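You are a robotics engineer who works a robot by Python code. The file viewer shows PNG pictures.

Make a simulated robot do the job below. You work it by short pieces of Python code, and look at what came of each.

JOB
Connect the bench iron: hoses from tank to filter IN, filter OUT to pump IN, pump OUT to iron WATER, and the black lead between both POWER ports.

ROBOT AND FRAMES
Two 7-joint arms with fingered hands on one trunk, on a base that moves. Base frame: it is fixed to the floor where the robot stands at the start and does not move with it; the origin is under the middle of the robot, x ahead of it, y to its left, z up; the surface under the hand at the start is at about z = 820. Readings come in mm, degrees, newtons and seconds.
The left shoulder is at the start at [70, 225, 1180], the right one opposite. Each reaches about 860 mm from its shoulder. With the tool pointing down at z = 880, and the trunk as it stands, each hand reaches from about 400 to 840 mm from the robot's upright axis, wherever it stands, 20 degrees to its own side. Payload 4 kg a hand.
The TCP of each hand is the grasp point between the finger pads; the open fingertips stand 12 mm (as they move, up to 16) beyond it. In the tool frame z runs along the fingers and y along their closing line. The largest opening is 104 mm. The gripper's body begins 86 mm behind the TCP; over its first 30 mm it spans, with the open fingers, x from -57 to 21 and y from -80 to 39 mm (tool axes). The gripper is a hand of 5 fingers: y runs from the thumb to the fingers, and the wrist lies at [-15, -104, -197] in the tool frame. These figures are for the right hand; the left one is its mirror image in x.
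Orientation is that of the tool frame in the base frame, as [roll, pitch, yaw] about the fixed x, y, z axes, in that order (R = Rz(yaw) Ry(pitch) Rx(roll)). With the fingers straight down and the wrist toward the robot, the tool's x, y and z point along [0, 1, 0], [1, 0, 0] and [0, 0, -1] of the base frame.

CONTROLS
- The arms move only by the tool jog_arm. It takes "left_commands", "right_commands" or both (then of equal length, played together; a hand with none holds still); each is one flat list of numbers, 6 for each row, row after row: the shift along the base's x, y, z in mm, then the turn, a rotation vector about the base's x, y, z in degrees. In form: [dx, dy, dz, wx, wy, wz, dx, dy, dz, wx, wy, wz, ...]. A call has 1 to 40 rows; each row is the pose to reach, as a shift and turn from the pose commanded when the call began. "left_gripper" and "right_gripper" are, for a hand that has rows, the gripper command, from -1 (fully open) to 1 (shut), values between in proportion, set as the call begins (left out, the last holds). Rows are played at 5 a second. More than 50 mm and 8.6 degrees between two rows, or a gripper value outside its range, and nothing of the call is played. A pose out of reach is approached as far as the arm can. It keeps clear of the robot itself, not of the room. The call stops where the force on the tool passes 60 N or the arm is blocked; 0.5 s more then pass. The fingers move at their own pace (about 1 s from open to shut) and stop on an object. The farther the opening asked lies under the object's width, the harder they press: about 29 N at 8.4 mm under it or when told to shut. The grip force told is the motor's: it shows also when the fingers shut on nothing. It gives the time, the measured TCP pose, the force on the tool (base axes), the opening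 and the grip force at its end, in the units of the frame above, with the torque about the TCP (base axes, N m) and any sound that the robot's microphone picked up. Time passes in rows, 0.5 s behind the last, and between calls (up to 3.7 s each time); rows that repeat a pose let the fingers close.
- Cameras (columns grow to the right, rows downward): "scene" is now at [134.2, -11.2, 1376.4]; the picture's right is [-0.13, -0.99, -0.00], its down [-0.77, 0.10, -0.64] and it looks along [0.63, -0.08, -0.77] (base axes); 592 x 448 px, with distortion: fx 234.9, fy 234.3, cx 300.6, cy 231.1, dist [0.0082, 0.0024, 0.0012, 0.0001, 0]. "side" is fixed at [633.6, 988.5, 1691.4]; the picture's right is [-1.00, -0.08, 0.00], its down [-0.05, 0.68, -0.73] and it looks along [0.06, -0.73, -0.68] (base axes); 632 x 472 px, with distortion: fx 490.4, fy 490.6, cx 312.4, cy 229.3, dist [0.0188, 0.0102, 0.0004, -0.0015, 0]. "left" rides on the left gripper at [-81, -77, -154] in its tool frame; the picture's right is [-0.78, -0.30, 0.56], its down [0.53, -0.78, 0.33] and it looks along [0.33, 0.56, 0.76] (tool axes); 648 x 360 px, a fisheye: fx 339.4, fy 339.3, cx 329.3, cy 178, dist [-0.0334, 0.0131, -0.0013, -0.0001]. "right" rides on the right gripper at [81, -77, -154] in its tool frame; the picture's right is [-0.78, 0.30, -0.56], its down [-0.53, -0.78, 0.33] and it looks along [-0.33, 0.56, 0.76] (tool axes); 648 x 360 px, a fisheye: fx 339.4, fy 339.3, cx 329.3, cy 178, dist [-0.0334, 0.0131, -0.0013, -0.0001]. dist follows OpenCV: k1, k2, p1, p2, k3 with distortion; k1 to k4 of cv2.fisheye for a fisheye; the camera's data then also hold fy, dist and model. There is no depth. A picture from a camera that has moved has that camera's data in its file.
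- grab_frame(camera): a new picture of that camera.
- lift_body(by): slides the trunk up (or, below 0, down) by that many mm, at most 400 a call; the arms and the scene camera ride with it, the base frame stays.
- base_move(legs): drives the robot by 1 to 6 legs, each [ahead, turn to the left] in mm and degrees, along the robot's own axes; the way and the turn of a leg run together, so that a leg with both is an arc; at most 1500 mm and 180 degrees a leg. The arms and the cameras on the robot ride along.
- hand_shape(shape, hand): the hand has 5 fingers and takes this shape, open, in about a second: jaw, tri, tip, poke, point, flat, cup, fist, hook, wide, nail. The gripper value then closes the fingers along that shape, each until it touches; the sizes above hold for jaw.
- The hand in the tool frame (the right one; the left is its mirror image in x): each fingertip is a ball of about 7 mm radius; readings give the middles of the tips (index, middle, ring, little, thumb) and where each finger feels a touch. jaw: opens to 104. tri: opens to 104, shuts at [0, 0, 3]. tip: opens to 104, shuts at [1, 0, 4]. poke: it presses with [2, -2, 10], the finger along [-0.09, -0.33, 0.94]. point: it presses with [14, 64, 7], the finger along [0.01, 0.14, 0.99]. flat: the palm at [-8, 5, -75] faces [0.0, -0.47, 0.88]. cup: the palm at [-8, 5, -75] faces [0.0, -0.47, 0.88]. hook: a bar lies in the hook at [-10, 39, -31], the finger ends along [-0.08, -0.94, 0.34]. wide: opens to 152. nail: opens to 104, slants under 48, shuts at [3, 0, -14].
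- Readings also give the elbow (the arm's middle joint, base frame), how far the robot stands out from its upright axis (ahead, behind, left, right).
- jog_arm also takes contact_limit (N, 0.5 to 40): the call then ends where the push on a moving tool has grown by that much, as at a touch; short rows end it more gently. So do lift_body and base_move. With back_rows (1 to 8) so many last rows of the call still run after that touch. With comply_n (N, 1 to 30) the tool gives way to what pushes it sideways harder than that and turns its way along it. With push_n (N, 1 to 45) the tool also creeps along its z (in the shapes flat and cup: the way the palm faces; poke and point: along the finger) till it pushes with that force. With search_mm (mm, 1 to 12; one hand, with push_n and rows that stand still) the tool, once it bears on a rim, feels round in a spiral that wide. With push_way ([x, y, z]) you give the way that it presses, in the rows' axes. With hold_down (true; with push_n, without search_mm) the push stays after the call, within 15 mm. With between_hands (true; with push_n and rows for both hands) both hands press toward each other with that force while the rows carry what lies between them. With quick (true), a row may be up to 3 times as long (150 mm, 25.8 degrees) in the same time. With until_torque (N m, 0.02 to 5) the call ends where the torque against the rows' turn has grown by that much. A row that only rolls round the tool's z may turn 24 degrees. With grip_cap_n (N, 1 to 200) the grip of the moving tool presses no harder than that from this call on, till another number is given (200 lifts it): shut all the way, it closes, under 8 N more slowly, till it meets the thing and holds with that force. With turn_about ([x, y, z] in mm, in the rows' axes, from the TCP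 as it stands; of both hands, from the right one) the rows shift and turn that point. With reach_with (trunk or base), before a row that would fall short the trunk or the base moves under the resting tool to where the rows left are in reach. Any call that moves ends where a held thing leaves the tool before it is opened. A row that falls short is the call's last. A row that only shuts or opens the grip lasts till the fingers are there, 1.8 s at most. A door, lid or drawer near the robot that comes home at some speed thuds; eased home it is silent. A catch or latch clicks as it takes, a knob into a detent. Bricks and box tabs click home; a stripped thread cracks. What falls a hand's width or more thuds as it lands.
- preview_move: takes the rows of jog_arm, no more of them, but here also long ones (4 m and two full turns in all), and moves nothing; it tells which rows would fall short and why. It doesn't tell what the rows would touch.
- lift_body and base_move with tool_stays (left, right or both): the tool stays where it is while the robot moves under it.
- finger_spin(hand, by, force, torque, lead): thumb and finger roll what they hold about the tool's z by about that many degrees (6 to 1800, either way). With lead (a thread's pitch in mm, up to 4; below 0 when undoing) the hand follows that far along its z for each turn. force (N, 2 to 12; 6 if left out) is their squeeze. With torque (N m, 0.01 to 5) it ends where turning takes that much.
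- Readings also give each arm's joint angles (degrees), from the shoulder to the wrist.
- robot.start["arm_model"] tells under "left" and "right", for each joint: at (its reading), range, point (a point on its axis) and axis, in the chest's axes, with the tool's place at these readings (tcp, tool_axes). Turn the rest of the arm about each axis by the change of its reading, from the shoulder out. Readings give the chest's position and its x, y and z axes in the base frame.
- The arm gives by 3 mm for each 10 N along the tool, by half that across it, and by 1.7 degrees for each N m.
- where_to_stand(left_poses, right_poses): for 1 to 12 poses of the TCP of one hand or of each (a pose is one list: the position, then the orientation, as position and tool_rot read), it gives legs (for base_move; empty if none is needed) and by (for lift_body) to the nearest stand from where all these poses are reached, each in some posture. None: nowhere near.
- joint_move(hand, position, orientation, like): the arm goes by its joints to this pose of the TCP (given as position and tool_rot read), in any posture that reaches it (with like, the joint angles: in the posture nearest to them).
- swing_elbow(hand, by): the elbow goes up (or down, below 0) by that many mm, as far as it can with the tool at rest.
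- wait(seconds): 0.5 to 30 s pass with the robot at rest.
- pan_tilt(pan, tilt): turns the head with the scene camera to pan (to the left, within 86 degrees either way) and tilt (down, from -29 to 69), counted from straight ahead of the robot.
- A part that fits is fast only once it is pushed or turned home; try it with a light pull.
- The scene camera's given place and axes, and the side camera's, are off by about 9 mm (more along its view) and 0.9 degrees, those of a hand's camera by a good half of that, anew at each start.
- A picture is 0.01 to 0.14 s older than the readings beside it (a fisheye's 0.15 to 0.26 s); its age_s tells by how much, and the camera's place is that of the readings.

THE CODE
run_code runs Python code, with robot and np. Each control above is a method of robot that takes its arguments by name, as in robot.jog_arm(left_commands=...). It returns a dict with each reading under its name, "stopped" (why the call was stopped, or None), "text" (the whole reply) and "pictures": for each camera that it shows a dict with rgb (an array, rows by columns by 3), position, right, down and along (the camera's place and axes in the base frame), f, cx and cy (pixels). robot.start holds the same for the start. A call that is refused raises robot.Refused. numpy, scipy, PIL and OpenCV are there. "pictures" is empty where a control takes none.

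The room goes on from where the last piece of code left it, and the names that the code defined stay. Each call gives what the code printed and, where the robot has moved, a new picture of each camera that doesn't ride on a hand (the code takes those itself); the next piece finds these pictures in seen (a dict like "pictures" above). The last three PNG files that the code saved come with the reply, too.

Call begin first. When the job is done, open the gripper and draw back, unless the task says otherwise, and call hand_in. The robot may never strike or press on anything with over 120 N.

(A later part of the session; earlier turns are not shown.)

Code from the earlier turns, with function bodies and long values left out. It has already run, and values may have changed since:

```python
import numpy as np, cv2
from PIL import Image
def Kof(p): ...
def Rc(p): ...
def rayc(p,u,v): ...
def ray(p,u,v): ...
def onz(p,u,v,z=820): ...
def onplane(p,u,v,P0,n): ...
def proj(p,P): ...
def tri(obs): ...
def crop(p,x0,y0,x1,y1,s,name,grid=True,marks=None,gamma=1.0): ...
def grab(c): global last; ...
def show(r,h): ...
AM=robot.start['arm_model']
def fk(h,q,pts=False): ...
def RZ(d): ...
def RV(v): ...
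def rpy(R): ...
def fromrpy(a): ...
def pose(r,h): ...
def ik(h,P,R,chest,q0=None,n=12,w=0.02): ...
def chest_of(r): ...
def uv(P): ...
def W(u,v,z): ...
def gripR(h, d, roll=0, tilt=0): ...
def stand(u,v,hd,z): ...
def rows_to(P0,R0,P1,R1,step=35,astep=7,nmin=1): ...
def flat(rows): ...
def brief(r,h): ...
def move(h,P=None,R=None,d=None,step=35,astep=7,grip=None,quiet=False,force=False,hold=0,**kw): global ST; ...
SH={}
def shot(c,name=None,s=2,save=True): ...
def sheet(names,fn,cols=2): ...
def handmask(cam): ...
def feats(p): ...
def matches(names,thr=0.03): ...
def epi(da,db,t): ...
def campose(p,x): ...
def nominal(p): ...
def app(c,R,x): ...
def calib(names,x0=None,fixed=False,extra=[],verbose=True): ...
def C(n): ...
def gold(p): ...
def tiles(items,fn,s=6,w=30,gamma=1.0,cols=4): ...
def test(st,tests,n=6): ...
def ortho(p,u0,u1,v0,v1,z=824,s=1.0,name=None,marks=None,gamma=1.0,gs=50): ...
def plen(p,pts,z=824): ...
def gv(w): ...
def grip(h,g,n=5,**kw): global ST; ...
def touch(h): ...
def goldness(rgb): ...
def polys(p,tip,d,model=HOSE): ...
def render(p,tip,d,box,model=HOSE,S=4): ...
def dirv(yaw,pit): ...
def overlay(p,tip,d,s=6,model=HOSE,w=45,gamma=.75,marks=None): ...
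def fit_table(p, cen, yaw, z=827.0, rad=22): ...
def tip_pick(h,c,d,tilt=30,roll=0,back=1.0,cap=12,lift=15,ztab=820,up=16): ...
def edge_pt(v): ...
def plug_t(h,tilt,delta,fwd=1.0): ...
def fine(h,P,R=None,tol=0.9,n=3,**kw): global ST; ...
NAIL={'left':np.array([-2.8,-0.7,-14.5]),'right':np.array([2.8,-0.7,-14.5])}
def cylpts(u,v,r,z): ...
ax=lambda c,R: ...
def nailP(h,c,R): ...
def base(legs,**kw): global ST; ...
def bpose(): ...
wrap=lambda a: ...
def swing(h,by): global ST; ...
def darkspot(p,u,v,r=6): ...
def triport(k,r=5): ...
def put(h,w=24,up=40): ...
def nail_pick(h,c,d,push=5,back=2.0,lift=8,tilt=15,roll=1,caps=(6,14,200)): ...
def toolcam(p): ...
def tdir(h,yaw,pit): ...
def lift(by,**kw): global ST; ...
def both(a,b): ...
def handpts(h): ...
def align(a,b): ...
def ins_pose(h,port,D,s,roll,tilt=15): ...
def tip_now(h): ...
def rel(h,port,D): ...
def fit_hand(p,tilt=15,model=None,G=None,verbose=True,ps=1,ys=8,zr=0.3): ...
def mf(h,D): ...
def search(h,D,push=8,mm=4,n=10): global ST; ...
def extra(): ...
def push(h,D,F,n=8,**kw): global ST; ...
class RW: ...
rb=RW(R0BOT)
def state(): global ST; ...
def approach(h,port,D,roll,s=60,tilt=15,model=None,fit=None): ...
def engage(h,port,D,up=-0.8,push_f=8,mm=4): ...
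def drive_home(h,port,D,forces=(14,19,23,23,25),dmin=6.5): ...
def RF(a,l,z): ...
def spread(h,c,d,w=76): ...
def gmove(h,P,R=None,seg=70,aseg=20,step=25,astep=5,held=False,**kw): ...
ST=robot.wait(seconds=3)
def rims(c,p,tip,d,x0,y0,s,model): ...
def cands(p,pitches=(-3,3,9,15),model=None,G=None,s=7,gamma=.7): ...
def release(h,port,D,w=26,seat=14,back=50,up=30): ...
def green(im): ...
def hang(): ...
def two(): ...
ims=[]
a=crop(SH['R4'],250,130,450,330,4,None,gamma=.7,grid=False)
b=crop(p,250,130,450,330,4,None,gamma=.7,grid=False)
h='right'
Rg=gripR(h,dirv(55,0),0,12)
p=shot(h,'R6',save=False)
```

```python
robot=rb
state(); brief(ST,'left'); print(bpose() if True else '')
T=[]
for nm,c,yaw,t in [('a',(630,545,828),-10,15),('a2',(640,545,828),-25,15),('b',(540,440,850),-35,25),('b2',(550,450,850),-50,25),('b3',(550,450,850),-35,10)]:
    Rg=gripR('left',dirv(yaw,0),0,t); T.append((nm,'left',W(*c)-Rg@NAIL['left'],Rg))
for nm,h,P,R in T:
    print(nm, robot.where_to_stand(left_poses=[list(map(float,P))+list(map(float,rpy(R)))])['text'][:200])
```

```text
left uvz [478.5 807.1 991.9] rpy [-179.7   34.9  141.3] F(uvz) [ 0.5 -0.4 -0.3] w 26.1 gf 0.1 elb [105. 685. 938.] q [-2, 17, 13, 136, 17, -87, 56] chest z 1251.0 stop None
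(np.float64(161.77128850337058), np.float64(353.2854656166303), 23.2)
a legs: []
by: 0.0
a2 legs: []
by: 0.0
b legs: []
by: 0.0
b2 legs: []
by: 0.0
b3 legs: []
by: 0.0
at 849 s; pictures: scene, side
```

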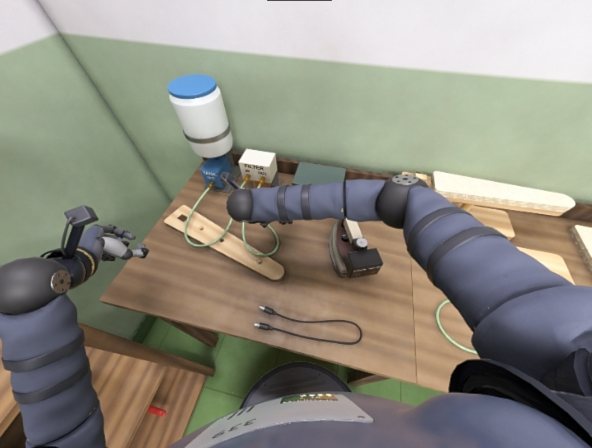

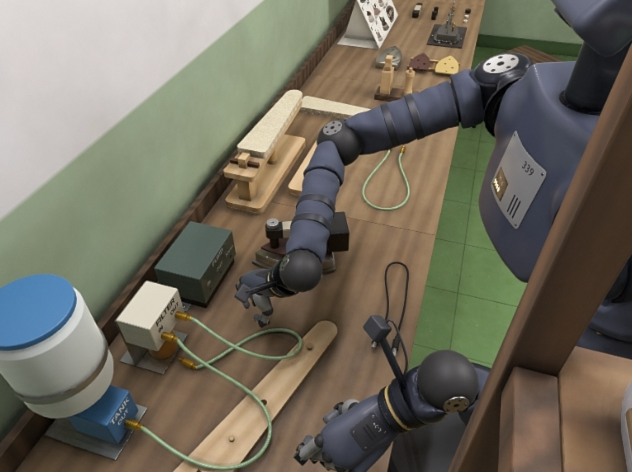

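```python
robot=rb
print(AM['left']['range'],AM['right']['range'])
test((162,353,23.2,1251),T,n=5)
for nm,h,P,R in T:
    o=ik(h,P,R,stand(162,353,23.2,1251),q0=ST['left_joint angles'])[0]; print(nm,np.round(o[0]),round(o[1]),round(o[2]),uv(o[3]),'wrist',uv(P+R@np.array([15,-104,-197])),'cam',uv(P+R@np.array([-81,-77,-154])))
```

```text
[[-66.0, 170.0], [-23.0, 147.0], [-147.0, 147.0], [2.0, 144.0], [-164.0, 164.0], [-115.0, 115.0], [-172.0, 172.0]] [[-66.0, 170.0], [-23.0, 147.0], [-147.0, 147.0], [2.0, 144.0], [-164.0, 164.0], [-115.0, 115.0], [-172.0, 172.0]]
(162, 353, 23.2, 1251)
a left [([9, -19, -31, 85, 132, 87, -90], 0, 4, [246.0, 503.0, 950.0]), ([8, -21, -29, 85, -51, -86, 89], 0, 2, [244.0, 492.0, 953.0])]
a2 left [([12, -11, -36, 89, 145, 84, -98], 0, 12, [243.0, 554.0, 939.0]), ([6, -21, -25, 89, -46, -75, 71], 0, 2, [231.0, 489.0, 950.0])]
b left [([-7, -6, -51, 109, 138, 79, -95], 0, 17, [132.0, 533.0, 925.0]), ([-20, -18, -40, 109, -50, -66, 71], 0, 5, [100.0, 447.0, 954.0])]
b2 left [([-16, -14, -35, 113, -31, -63, 52], 0, 9, [108.0, 476.0, 941.0]), ([10, 10, -61, 113, 161, 80, -92], 0, 3, [182.0, 651.0, 930.0])]
b3 left [([-8, -20, -42, 103, -51, -85, 67], 0, 3, [158.0, 462.0, 946.0]), ([-10, -22, -41, 103, 127, 82, -115], 0, 1, [154.0, 449.0, 951.0])]
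a [ 13. -15. -37.  85. -42. -92.  94.] 0 8 [252.9 533.2 946. ] wrist [548.6 454.5 999.7] cam [655.6 463.  983. ]
a2 [ 11. -12. -35.  89. -36. -83.  80.] 0 11 [240.7 546.5 939.7] wrist [538.  478.6 999.7] cam [643.5 459.2 983. ]
b [-10.  -8. -48. 109. -44. -77.  82.] 0 15 [123.3 515.4 928.7] wrist [ 404.4  408.9 1007.9] cam [ 506.   370.7 1009.5]
b2 [ -9.  -5. -42. 113. -29. -69.  63.] 0 18 [121.7 533.7 925.2] wrist [ 410.9  455.  1007.9] cam [ 499.2  391.8 1009.5]
b3 [  1. -11. -51. 103. -42. -94.  76.] 0 12 [184.3 521.8 930.4] wrist [ 450.4  393.6 1026.6] cam [ 549.5  357.2 1001. ]
at 849 s; pictures: none, as the robot has not moved
```

```python
robot=rb
Rg=gripR('right',dirv(65,0),10,35)
gmove('right',W(730,520,1000),Rg,seg=90)
gmove('right',W(730,380,1100),Rg,seg=90)
h='left'
Rg=gripR(h,dirv(-50,0),0,20)
gmove(h,W(590,700,960),Rg,seg=80)
Rg=gripR(h,dirv(-25,0),0,15)
gmove(h,W(635,550,880),Rg,seg=80)
p=shot(h,'L0',save=False)
Image.fromarray(cv2.resize(p['rgb'],None,fx=2,fy=2,interpolation=cv2.INTER_CUBIC)).save('a.png')
for z in (824,830,836,842):
    out=[]
    for n in ('R6','L0'):
        o=ortho(C(SH[n]),600,720,525,600,z=z,s=2,gs=1000); g=green(o)
        out.append([round(float(600-(g[int((720-u)*2)]@np.arange(g.shape[1]))/max(1e-6,g[int((720-u)*2)].sum())/2),1) for u in (695,685,650,640,630,622)])
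    print(z,out)
ortho(C(p),540,760,480,700,z=828,s=4,name='b.png',gamma=.8,gs=20)
```

```text
right uvz [731.1 518.6 999.9] rpy [-167.5  -34.7   43.2] F(uvz) [ 0.5 -0.8 -0.9] w 26.2 gf 0.2 elb [ 635.  123. 1174.] q [75, 34, -86, 109, 35, -82, 141] chest z 1250.5 stop None
right uvz [ 730.   382.2 1100.8] rpy [-168.   -34.4   43.6] F(uvz) [-0.4  0.8 -0.5] w 26.2 gf 0.0 elb [ 589.   -7. 1232.] q [83, 60, -78, 127, 51, -83, 130] chest z 1251.5 stop None
left uvz [590.2 700.1 961.2] rpy [179.6  20.  115.6] F(uvz) [-0.2 -0.7 -0.2] w 26.1 gf 0.0 elb [213. 700. 951.] q [18, 14, -15, 120, 11, -91, 46] chest z 1251.4 stop None
left uvz [635.3 549.3 881.7] rpy [-179.8   14.8  140.7] F(uvz) [ 0.2 -1.3  0.1] w 26.1 gf 0.0 elb [278. 625. 957.] q [24, -2, -48, 98, -21, -102, 88] chest z 1250.4 stop None
824 [[579.6, 568.8, 600.0, 545.2, 544.4, 544.7], [579.7, 568.9, 550.3, 549.2, 550.2, 600.0]]
830 [[583.0, 572.1, 600.0, 548.1, 547.4, 547.9], [578.5, 567.3, 548.0, 547.0, 547.9, 600.0]]
836 [[586.5, 575.1, 600.0, 550.8, 550.4, 551.2], [577.2, 565.9, 545.9, 544.8, 545.7, 600.0]]
842 [[589.6, 578.3, 600.0, 553.9, 553.5, 554.2], [576.3, 564.5, 543.7, 542.5, 543.4, 600.0]]
at 860 s; pictures: scene, side, a.png, b.png
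```

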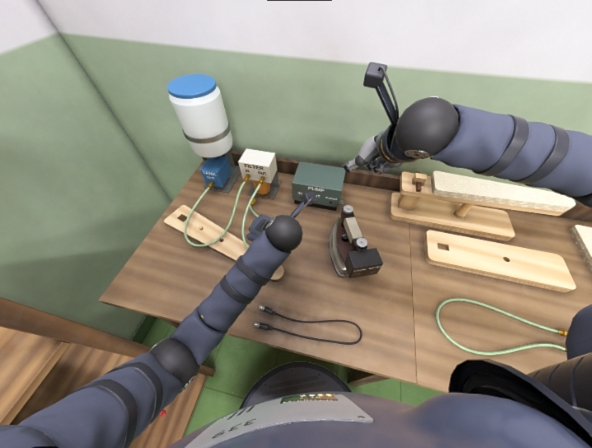

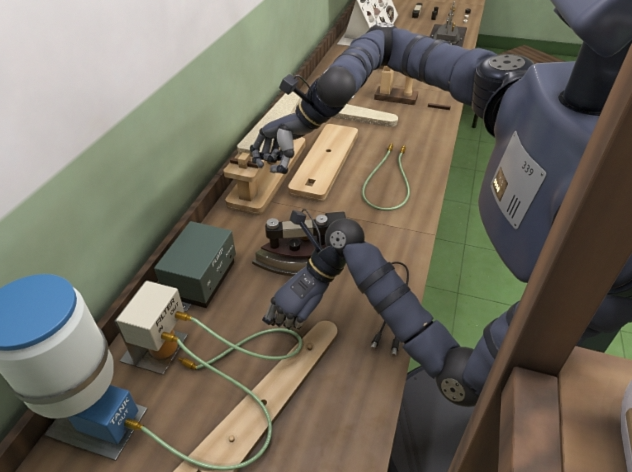

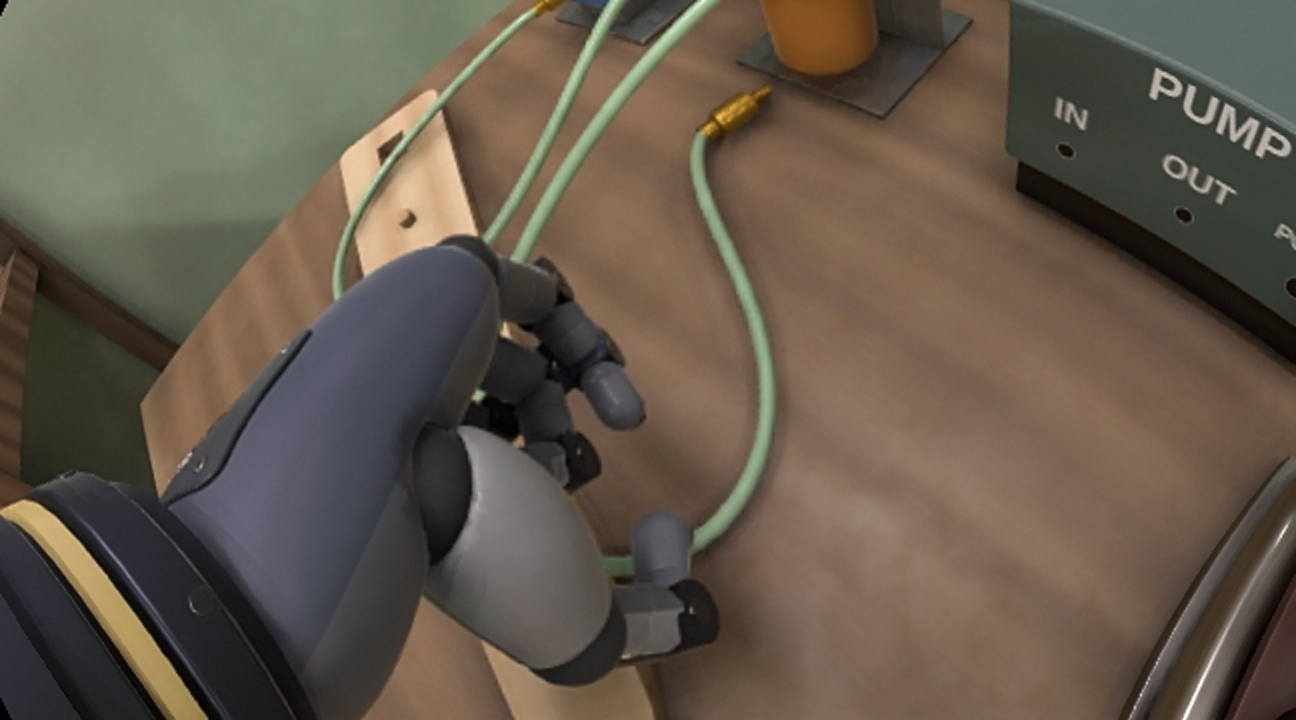

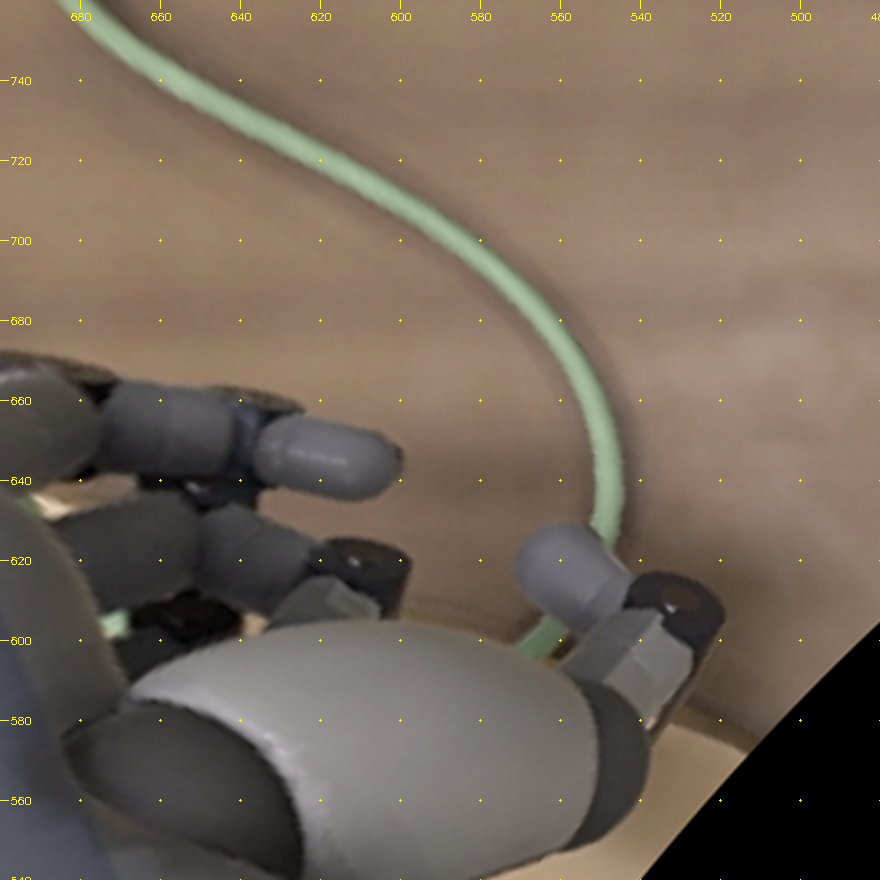

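```python
robot=rb
h='left'
Rg=gripR(h,dirv(-18,0),0,8)
c=W(648,548.5,826.5)
move(h,c-Rg@NAIL[h]+[0,0,25],Rg,hold=1); fine(h,c-Rg@NAIL[h]+[0,0,25],Rg,tol=1.5)
move(h,c-Rg@NAIL[h],Rg,step=4,contact_limit=2.5,hold=1); touch(h)
grip(h,1,n=8,grip_cap_n=8)
move(h,d=[0,0,35],step=7,hold=1); touch(h)
p=shot(h,'L1',save=False)
Image.fromarray(cv2.resize(p['rgb'],None,fx=2,fy=2,interpolation=cv2.INTER_CUBIC)).save('a.png')
```

```text
left uvz [645.1 550.6 836.7] rpy [179.9   8.3 147.2] F(uvz) [0.2 0.1 0.1] w 26.1 gf 0.0 elb [311. 622. 972.] q [30, -4, -53, 83, -17, -103, 98] chest z 1250.2 stop None
  fine 2 err [-0.7  0.8  0.1]
left uvz [647.2 550.1 813. ] rpy [-180.     7.9  147.3] F(uvz) [0.3 0.7 1.4] w 26.0 gf 0.1 elb [319. 640. 980.] q [33, -2, -60, 80, -10, -101, 104] chest z 1250.3 stop stopped in row 8 (left hand): the force on the tool changed by as much as was asked; the commanded pose now lies on the row's line, as far along as the tool got
  tips [-2.0, 19.9, -14.2] [-1.4, -20.7, -14.4] touch [[-0.6, 20.4, -6.4], None, None, None, None]
left uvz [647.1 550.1 812.8] rpy [-179.9    7.8  147.4] F(uvz) [0.6 0.2 0.1] w 0.3 gf 7.0 elb [319. 640. 980.] q [33, -2, -60, 80, -10, -101, 104] chest z 1250.3 stop None
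  tips [[-4.8, 4.6, -14.2], [8.9, -4.3, -53.3]] [-3.1, -11.1, -15.1] touch None
left uvz [647.  549.9 847.9] rpy [-179.9    7.8  147.4] F(uvz) [0.7 0.4 0.1] w 0.1 gf 3.9 elb [327. 641. 987.] q [35, -2, -58, 84, -10, -106, 102] chest z 1250.3 stop None
  tips [-3.7, 5.3, -12.8] [-2.7, -12.0, -14.0] touch None
at 869 s; pictures: scene, side, a.png
```

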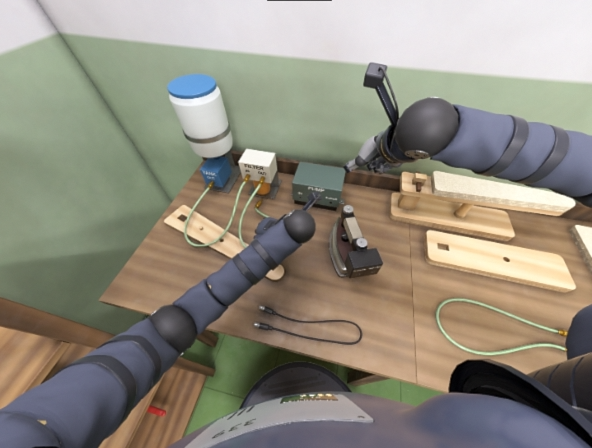

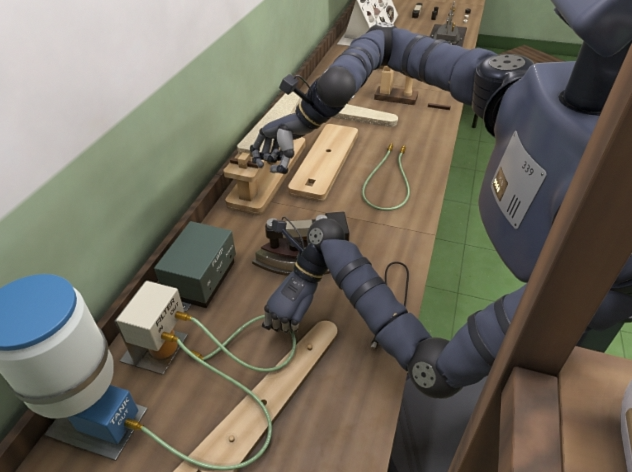

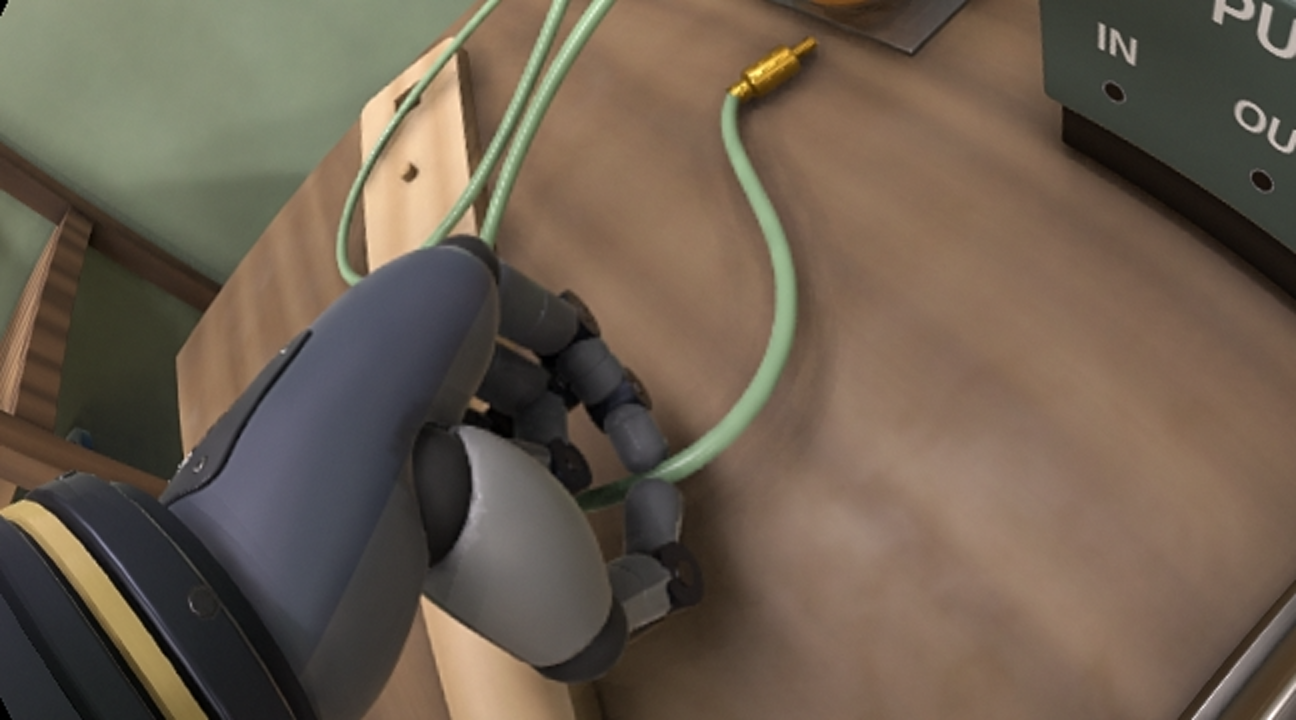

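```python
robot=rb
h='left'
grip(h,1,n=3,grip_cap_n=12)
ims=[]
for P,yaw,t in [((615,505,860),-25,15),((580,465,865),-32,22),((555,445,865),-35,28)]:
    gmove(h,W(*P),gripR(h,dirv(yaw,0),0,t),step=8,seg=70); p=shot(h,'L2',save=False); ims.append(p['rgb'])
Image.fromarray(np.hstack(ims)).save('a.png')
ortho(C(p),560,820,420,680,z=827,s=3.5,name='b.png',gamma=.8,gs=20)
```

```text
left uvz [646.8 550.  847.5] rpy [-179.9    7.8  147.4] F(uvz) [-1.4  0.3  0.4] w 0.1 gf 5.3 elb [327. 641. 987.] q [35, -2, -58, 84, -10, -106, 102] chest z 1250.3 stop None
  tips [[-3.7, 5.3, -12.8], [9.4, -2.3, -56.7]] [-2.5, -11.4, -14.6] touch None
left uvz [613.9 503.8 861. ] rpy [-179.7   15.1  140.6] F(uvz) [ 0.2 -0.3  0.1] w 0.1 gf 5.3 elb [295. 648. 967.] q [30, 2, -63, 97, -13, -105, 104] chest z 1250.4 stop None
left uvz [581.9 467.  863.6] rpy [179.7  21.8 133.2] F(uvz) [-1.1 -0.3  0.3] w 0.1 gf 5.3 elb [268. 655. 952.] q [25, 5, -69, 107, -16, -101, 107] chest z 1250.4 stop None
left uvz [552.6 445.6 865.7] rpy [179.7  28.2 130.1] F(uvz) [1.4 0.6 0.2] w 0.1 gf 5.8 elb [237. 664. 944.] q [21, 9, -73, 113, -21, -97, 110] chest z 1250.4 stop None
at 877 s; pictures: scene, side, a.png, b.png
```

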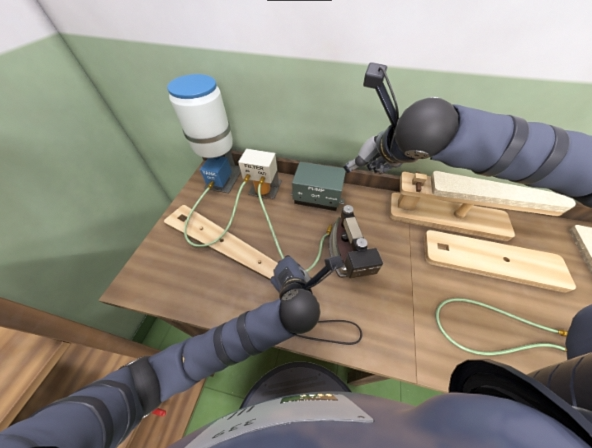

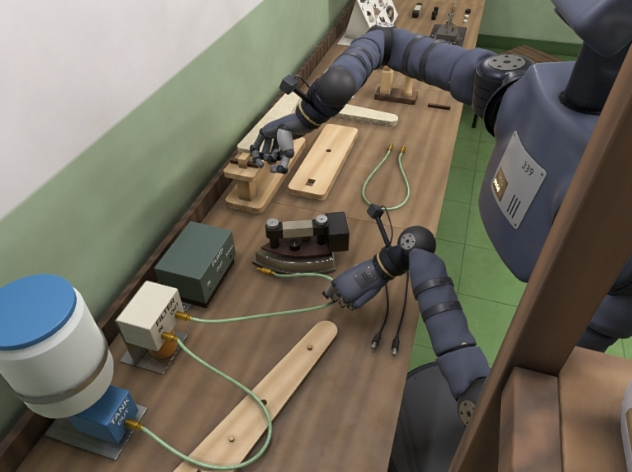

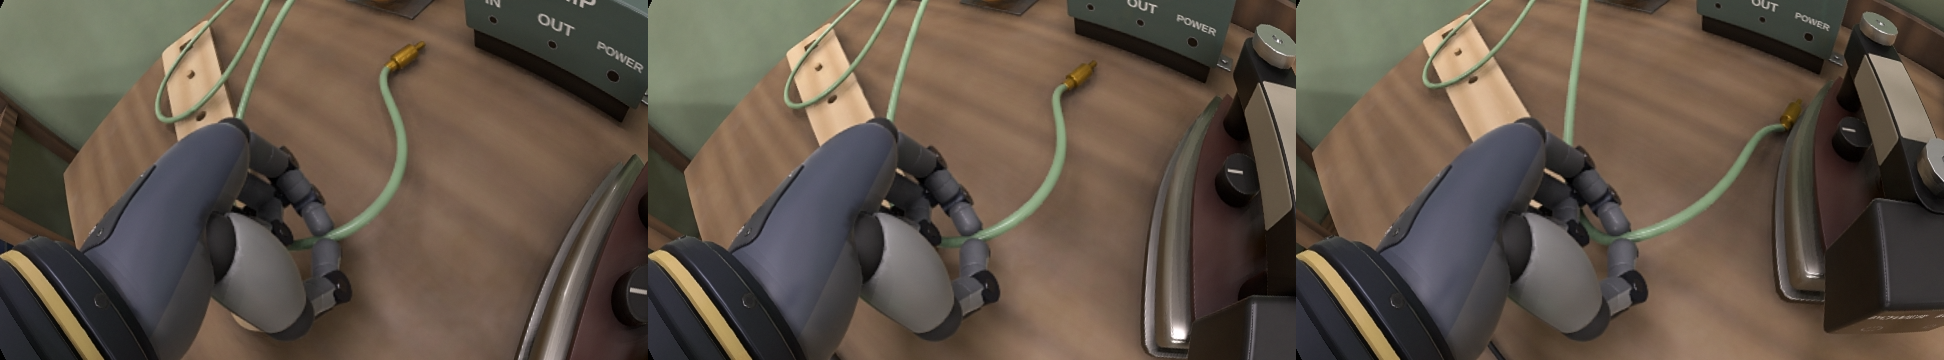

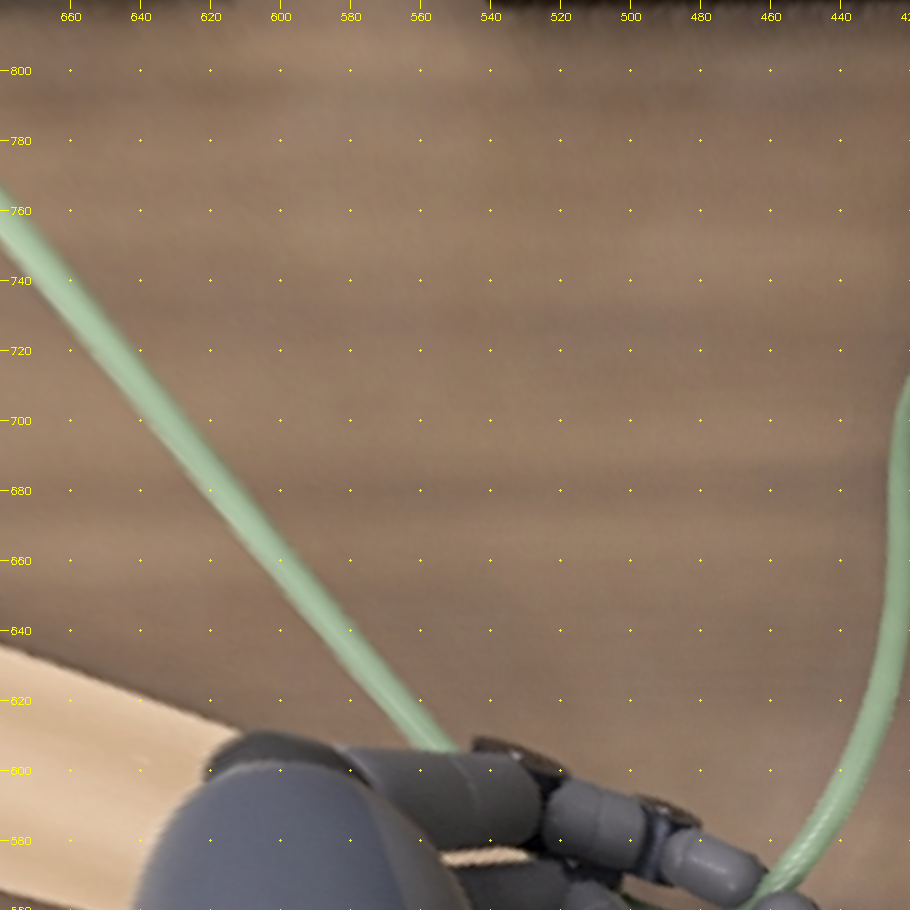

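```python
robot=rb
h='left'
gmove(h,W(565,478,865),gripR(h,dirv(-28,0),0,28),step=6,seg=70); robot.wait(seconds=1.5); p=shot(h,'L2',save=False)
Image.fromarray(cv2.resize(p['rgb'],None,fx=2,fy=2,interpolation=cv2.INTER_CUBIC)).save('a.png')
ortho(C(p),560,820,380,640,z=827,s=3.5,name='b.png',gamma=.8,gs=20)
```

```text
left uvz [566.1 475.7 863.7] rpy [179.9  28.  137.6] F(uvz) [-0.3  1.1 -0.7] w 0.1 gf 5.1 elb [239. 667. 945.] q [21, 9, -70, 111, -21, -99, 113] chest z 1252.0 stop None
at 883 s; pictures: scene, side, a.png, b.png
```

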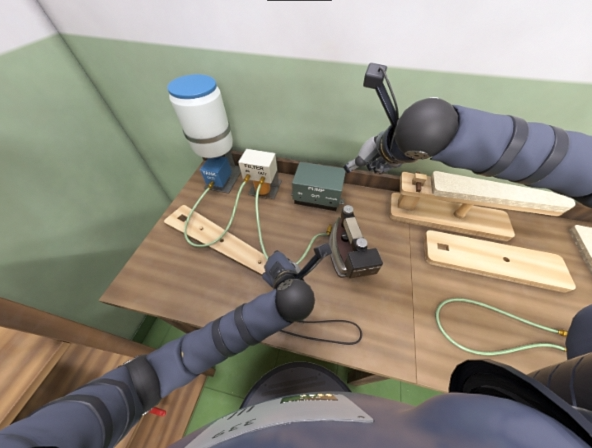

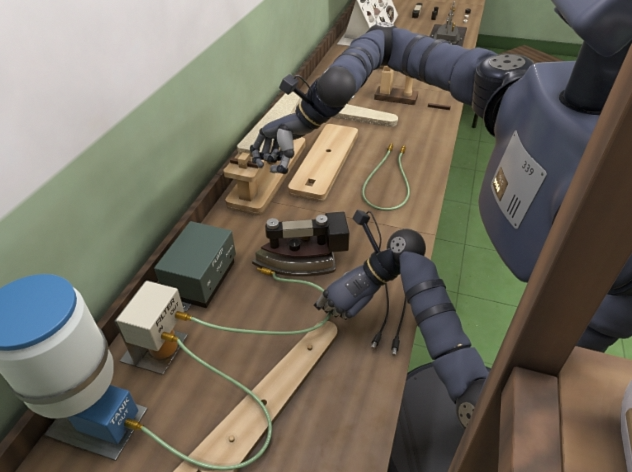

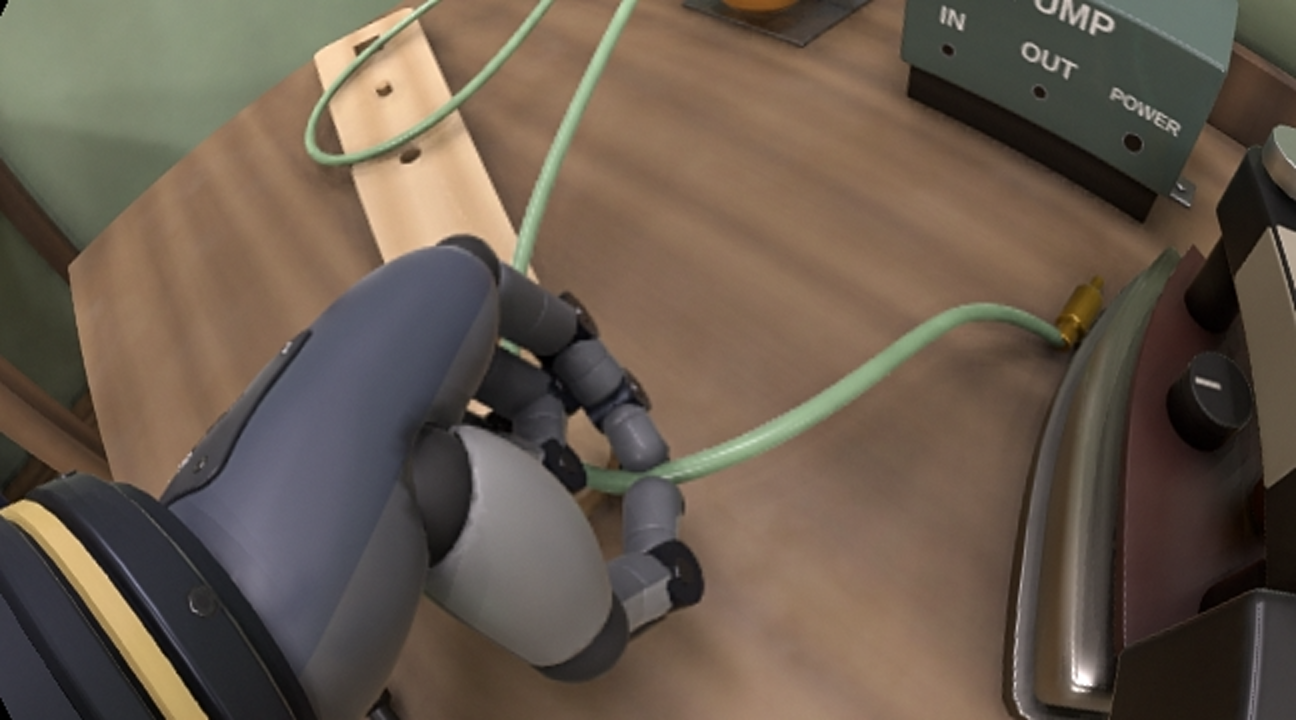

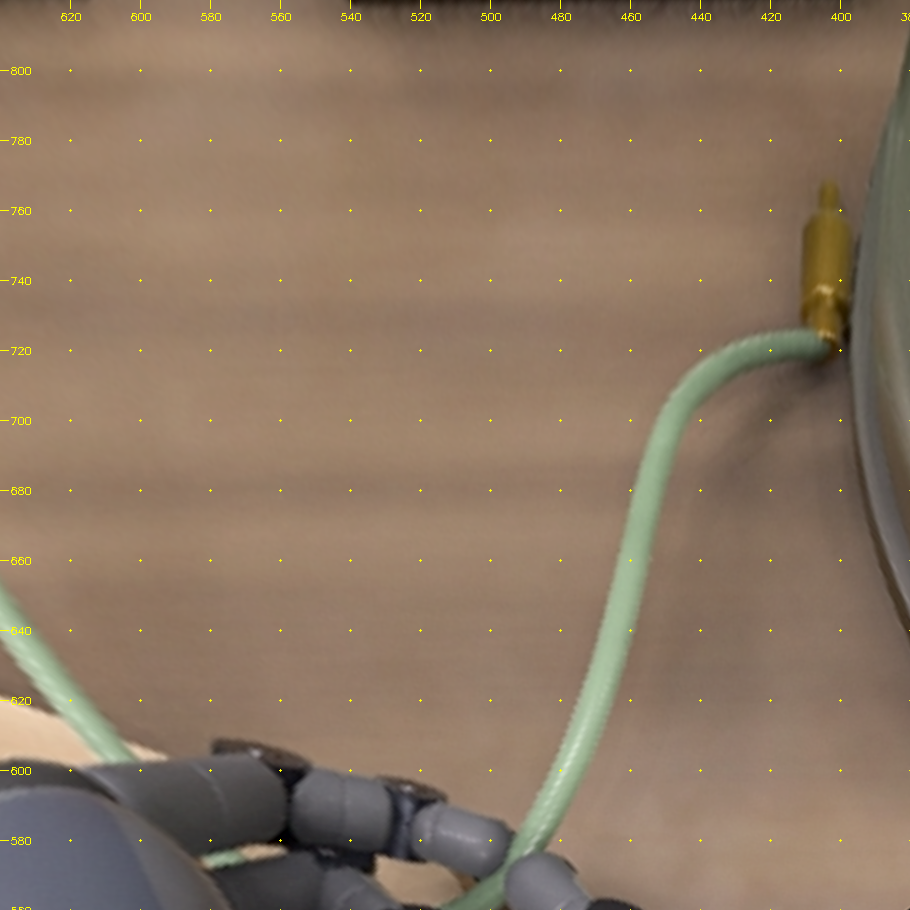

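```python
robot=rb
h='left'
ims=[]
for P,yaw,t in [((565,500,885),-22,28),((575,515,915),-18,28),((585,525,950),-18,28)]:
    gmove(h,W(*P),gripR(h,dirv(yaw,0),0,t),step=7,seg=70,hold=2); p=shot(h,'L2',save=False); ims.append(p['rgb'])
Image.fromarray(np.hstack(ims)).save('a.png')
ortho(C(p),560,820,380,640,z=827,s=3.5,name='b.png',gamma=.8,gs=20)
```

```text
left uvz [566.5 500.7 885.9] rpy [-179.7   28.3  143.4] F(uvz) [ 0.9  0.1 -0.5] w 0.1 gf 5.3 elb [239. 666. 946.] q [21, 9, -66, 114, -22, -104, 114] chest z 1252.0 stop None
left uvz [571.3 515.6 916.3] rpy [-179.9   28.2  147.7] F(uvz) [ 0.  -0.4 -0.7] w 0.1 gf 5.8 elb [257. 666. 951.] q [24, 7, -64, 116, -22, -111, 112] chest z 1250.4 stop None
  off by 4.0
left uvz [586.1 525.  950. ] rpy [180.   28.1 147.7] F(uvz) [ 0.   0.2 -0.4] w 0.1 gf 5.5 elb [280. 663. 962.] q [27, 5, -60, 117, -20, -114, 108] chest z 1250.4 stop None
at 889 s; pictures: scene, side, a.png, b.png
```

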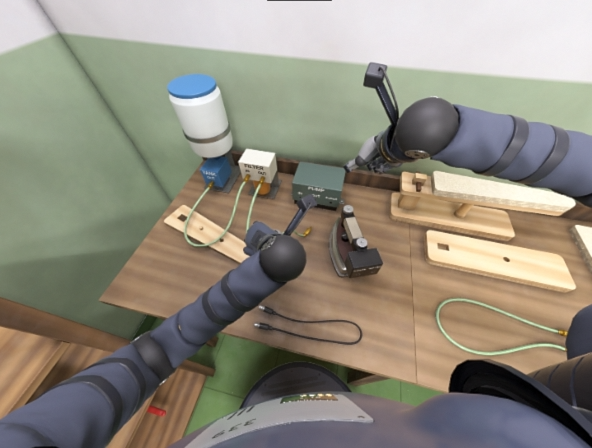

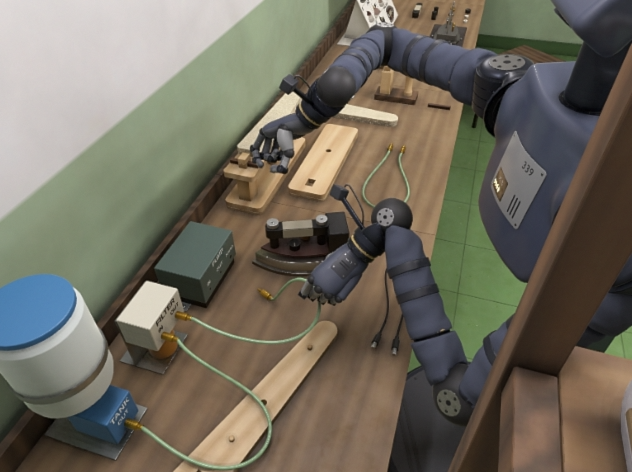

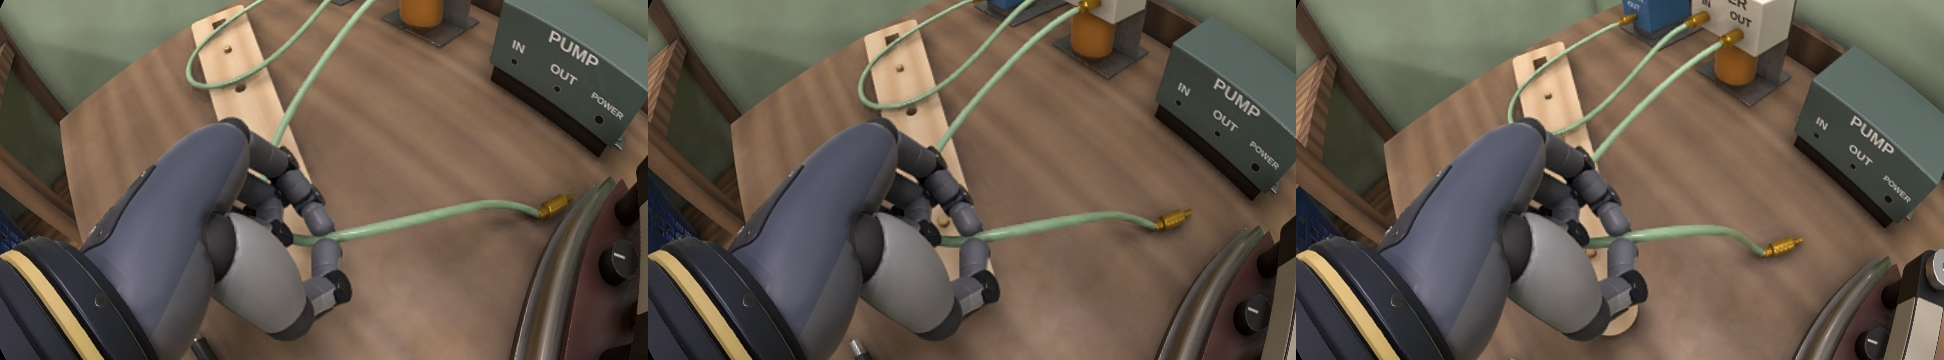

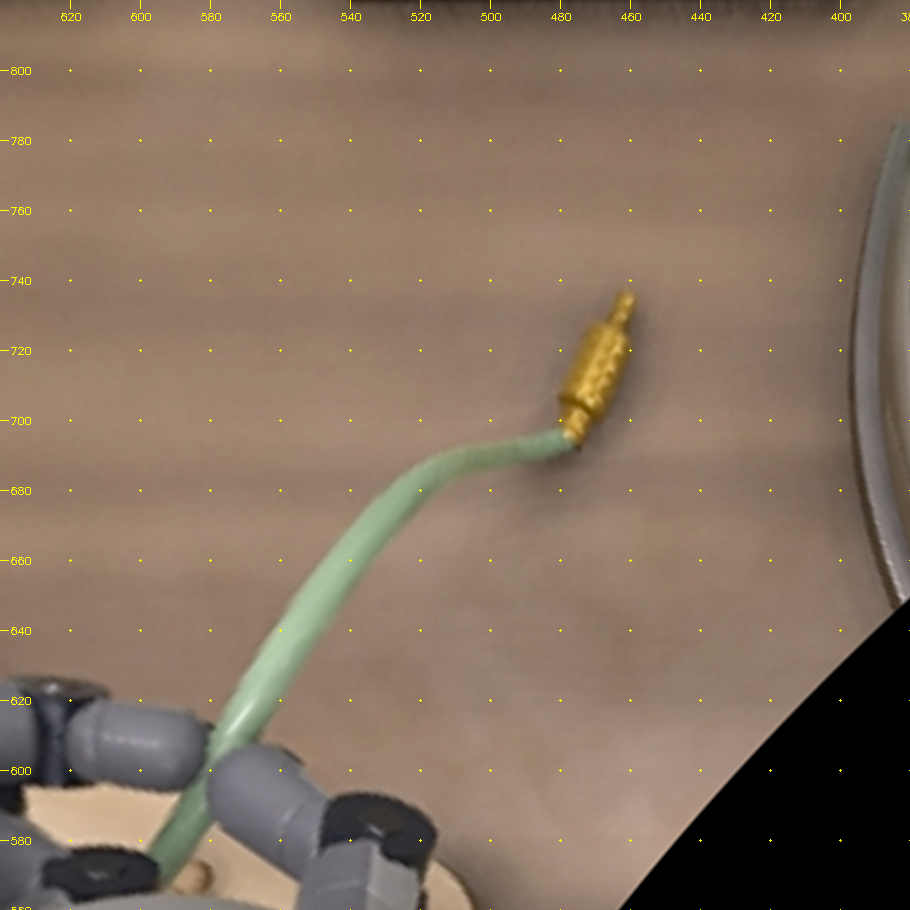

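```python
robot=rb
h='left'
ims=[]
def two():
    p=shot(h,'L2',save=False); sd=shot('side',save=False)
    ims.append(np.vstack([crop(p,290,120,590,340,2,None,gamma=.8,grid=False),crop(sd,200,240,350,360,4,None,grid=False)]))
for P,yaw,t in [((600,545,990),-18,40),((635,600,1015),-18,45)]:
    gmove(h,W(*P),gripR(h,dirv(yaw,0),-8,t),step=7,seg=70,hold=4); two()
Image.fromarray(np.hstack(ims)).save('a.png')
```

```text
left uvz [600.1 545.5 990.8] rpy [-169.8   39.6  154.1] F(uvz) [-0.   0.9 -0.7] w 0.1 gf 5.6 elb [263. 679. 958.] q [25, 8, -51, 124, -14, -106, 111] chest z 1250.8 stop None
left uvz [ 635.3  597.2 1014.5] rpy [-169.2   44.4  155.1] F(uvz) [-0.5  0.1 -0.6] w 0.1 gf 5.8 elb [263. 705. 970.] q [28, 12, -43, 122, -8, -98, 110] chest z 1250.7 stop None
at 898 s; pictures: scene, side, a.png
```

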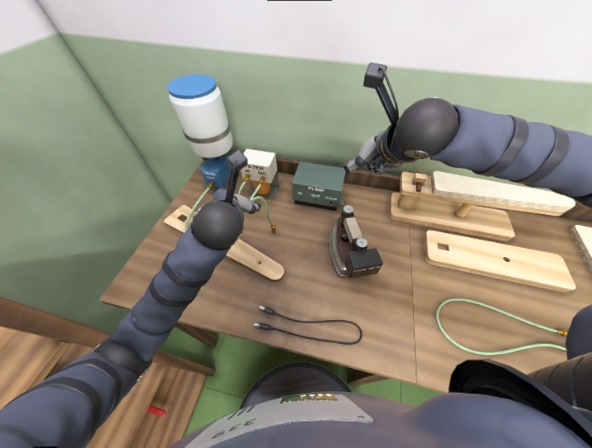

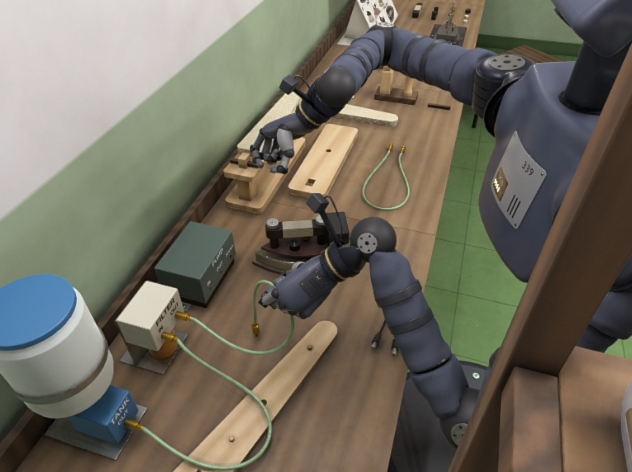

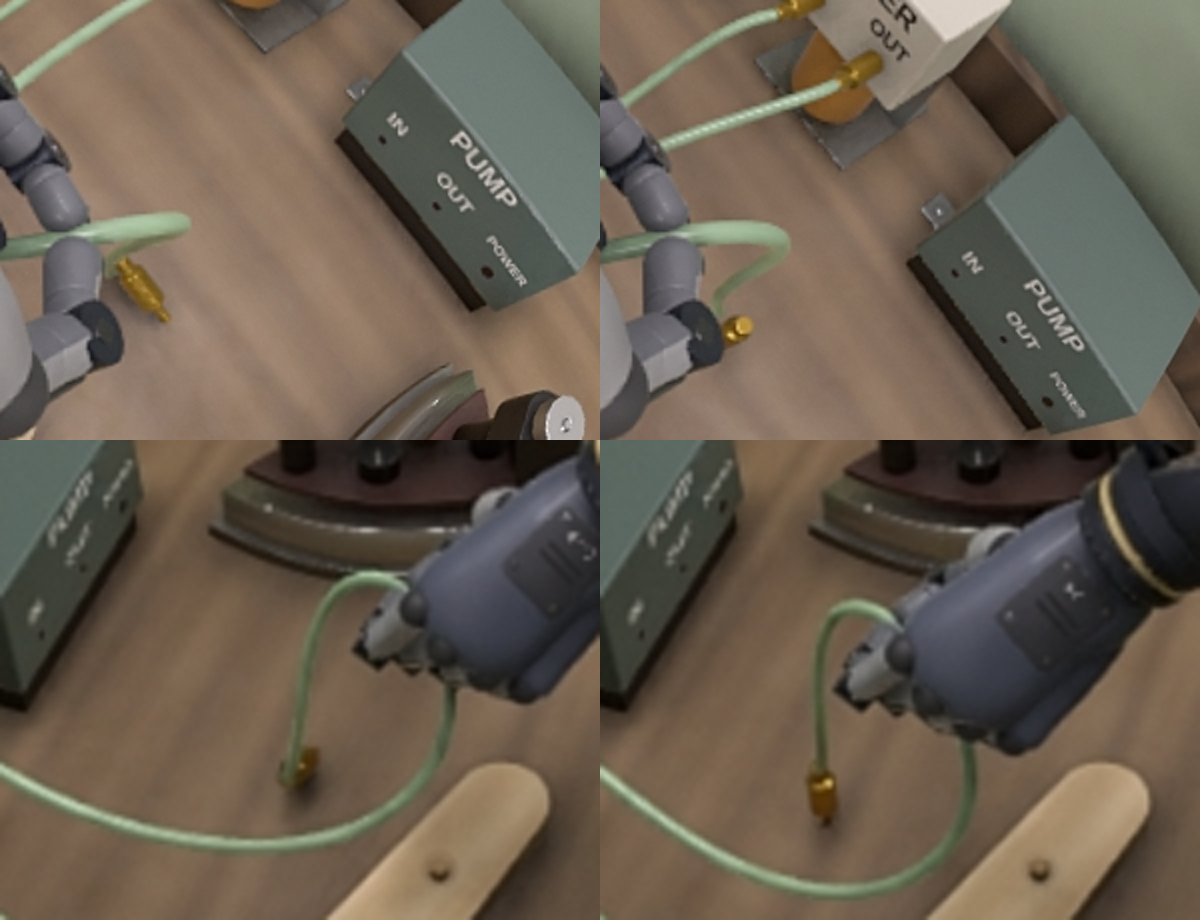

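```python
robot=rb
h='left'
ims=[]
for P,yaw,t in [((690,615,1018),-18,45),((685,612,1003),-18,45),((640,590,985),-18,42),((595,565,950),-18,38)]:
    gmove(h,W(*P),gripR(h,dirv(yaw,0),-8,t),step=6,seg=70,hold=4); two()
Image.fromarray(np.hstack(ims)).save('a.png')
ortho(C('L2'),560,820,380,640,z=827,s=3.5,name='b.png',gamma=.8,gs=20)
```

```text
left uvz [ 691.3  617.2 1018.2] rpy [-168.4   44.6  155.5] F(uvz) [-0.1 -0.5 -0.6] w 0.1 gf 5.0 elb [298. 728. 996.] q [36, 13, -43, 111, 0, -93, 112] chest z 1249.9 stop None
  elbow near shelf [298.5 727.5 995.7]
left uvz [ 691.2  617.5 1018. ] rpy [-168.4   44.4  155.2] F(uvz) [-0.6 -0.7 -0.1] w 0.1 gf 6.3 elb [291. 656. 966.] q [28, 2, -32, 111, -10, -91, 97] chest z 1250.4 stop None
left uvz [ 683.3  612.4 1003.8] rpy [-168.4   44.5  155.4] F(uvz) [-0.2  0.6 -0.3] w 0.1 gf 5.6 elb [281. 676. 967.] q [28, 6, -36, 112, -8, -91, 102] chest z 1250.3 stop None
left uvz [640.9 588.8 983.5] rpy [-168.9   41.5  154.8] F(uvz) [-1.4  0.1  0.1] w 0.1 gf 5.4 elb [264. 700. 967.] q [27, 12, -45, 118, -8, -97, 110] chest z 1250.4 stop None
left uvz [594.7 565.2 950.9] rpy [-170.5   37.6  153.4] F(uvz) [ 0.2 -1.3  0.5] w 0.1 gf 5.2 elb [232. 694. 954.] q [22, 13, -50, 123, -13, -100, 112] chest z 1250.0 stop None
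at 914 s; pictures: scene, side, b.png
```

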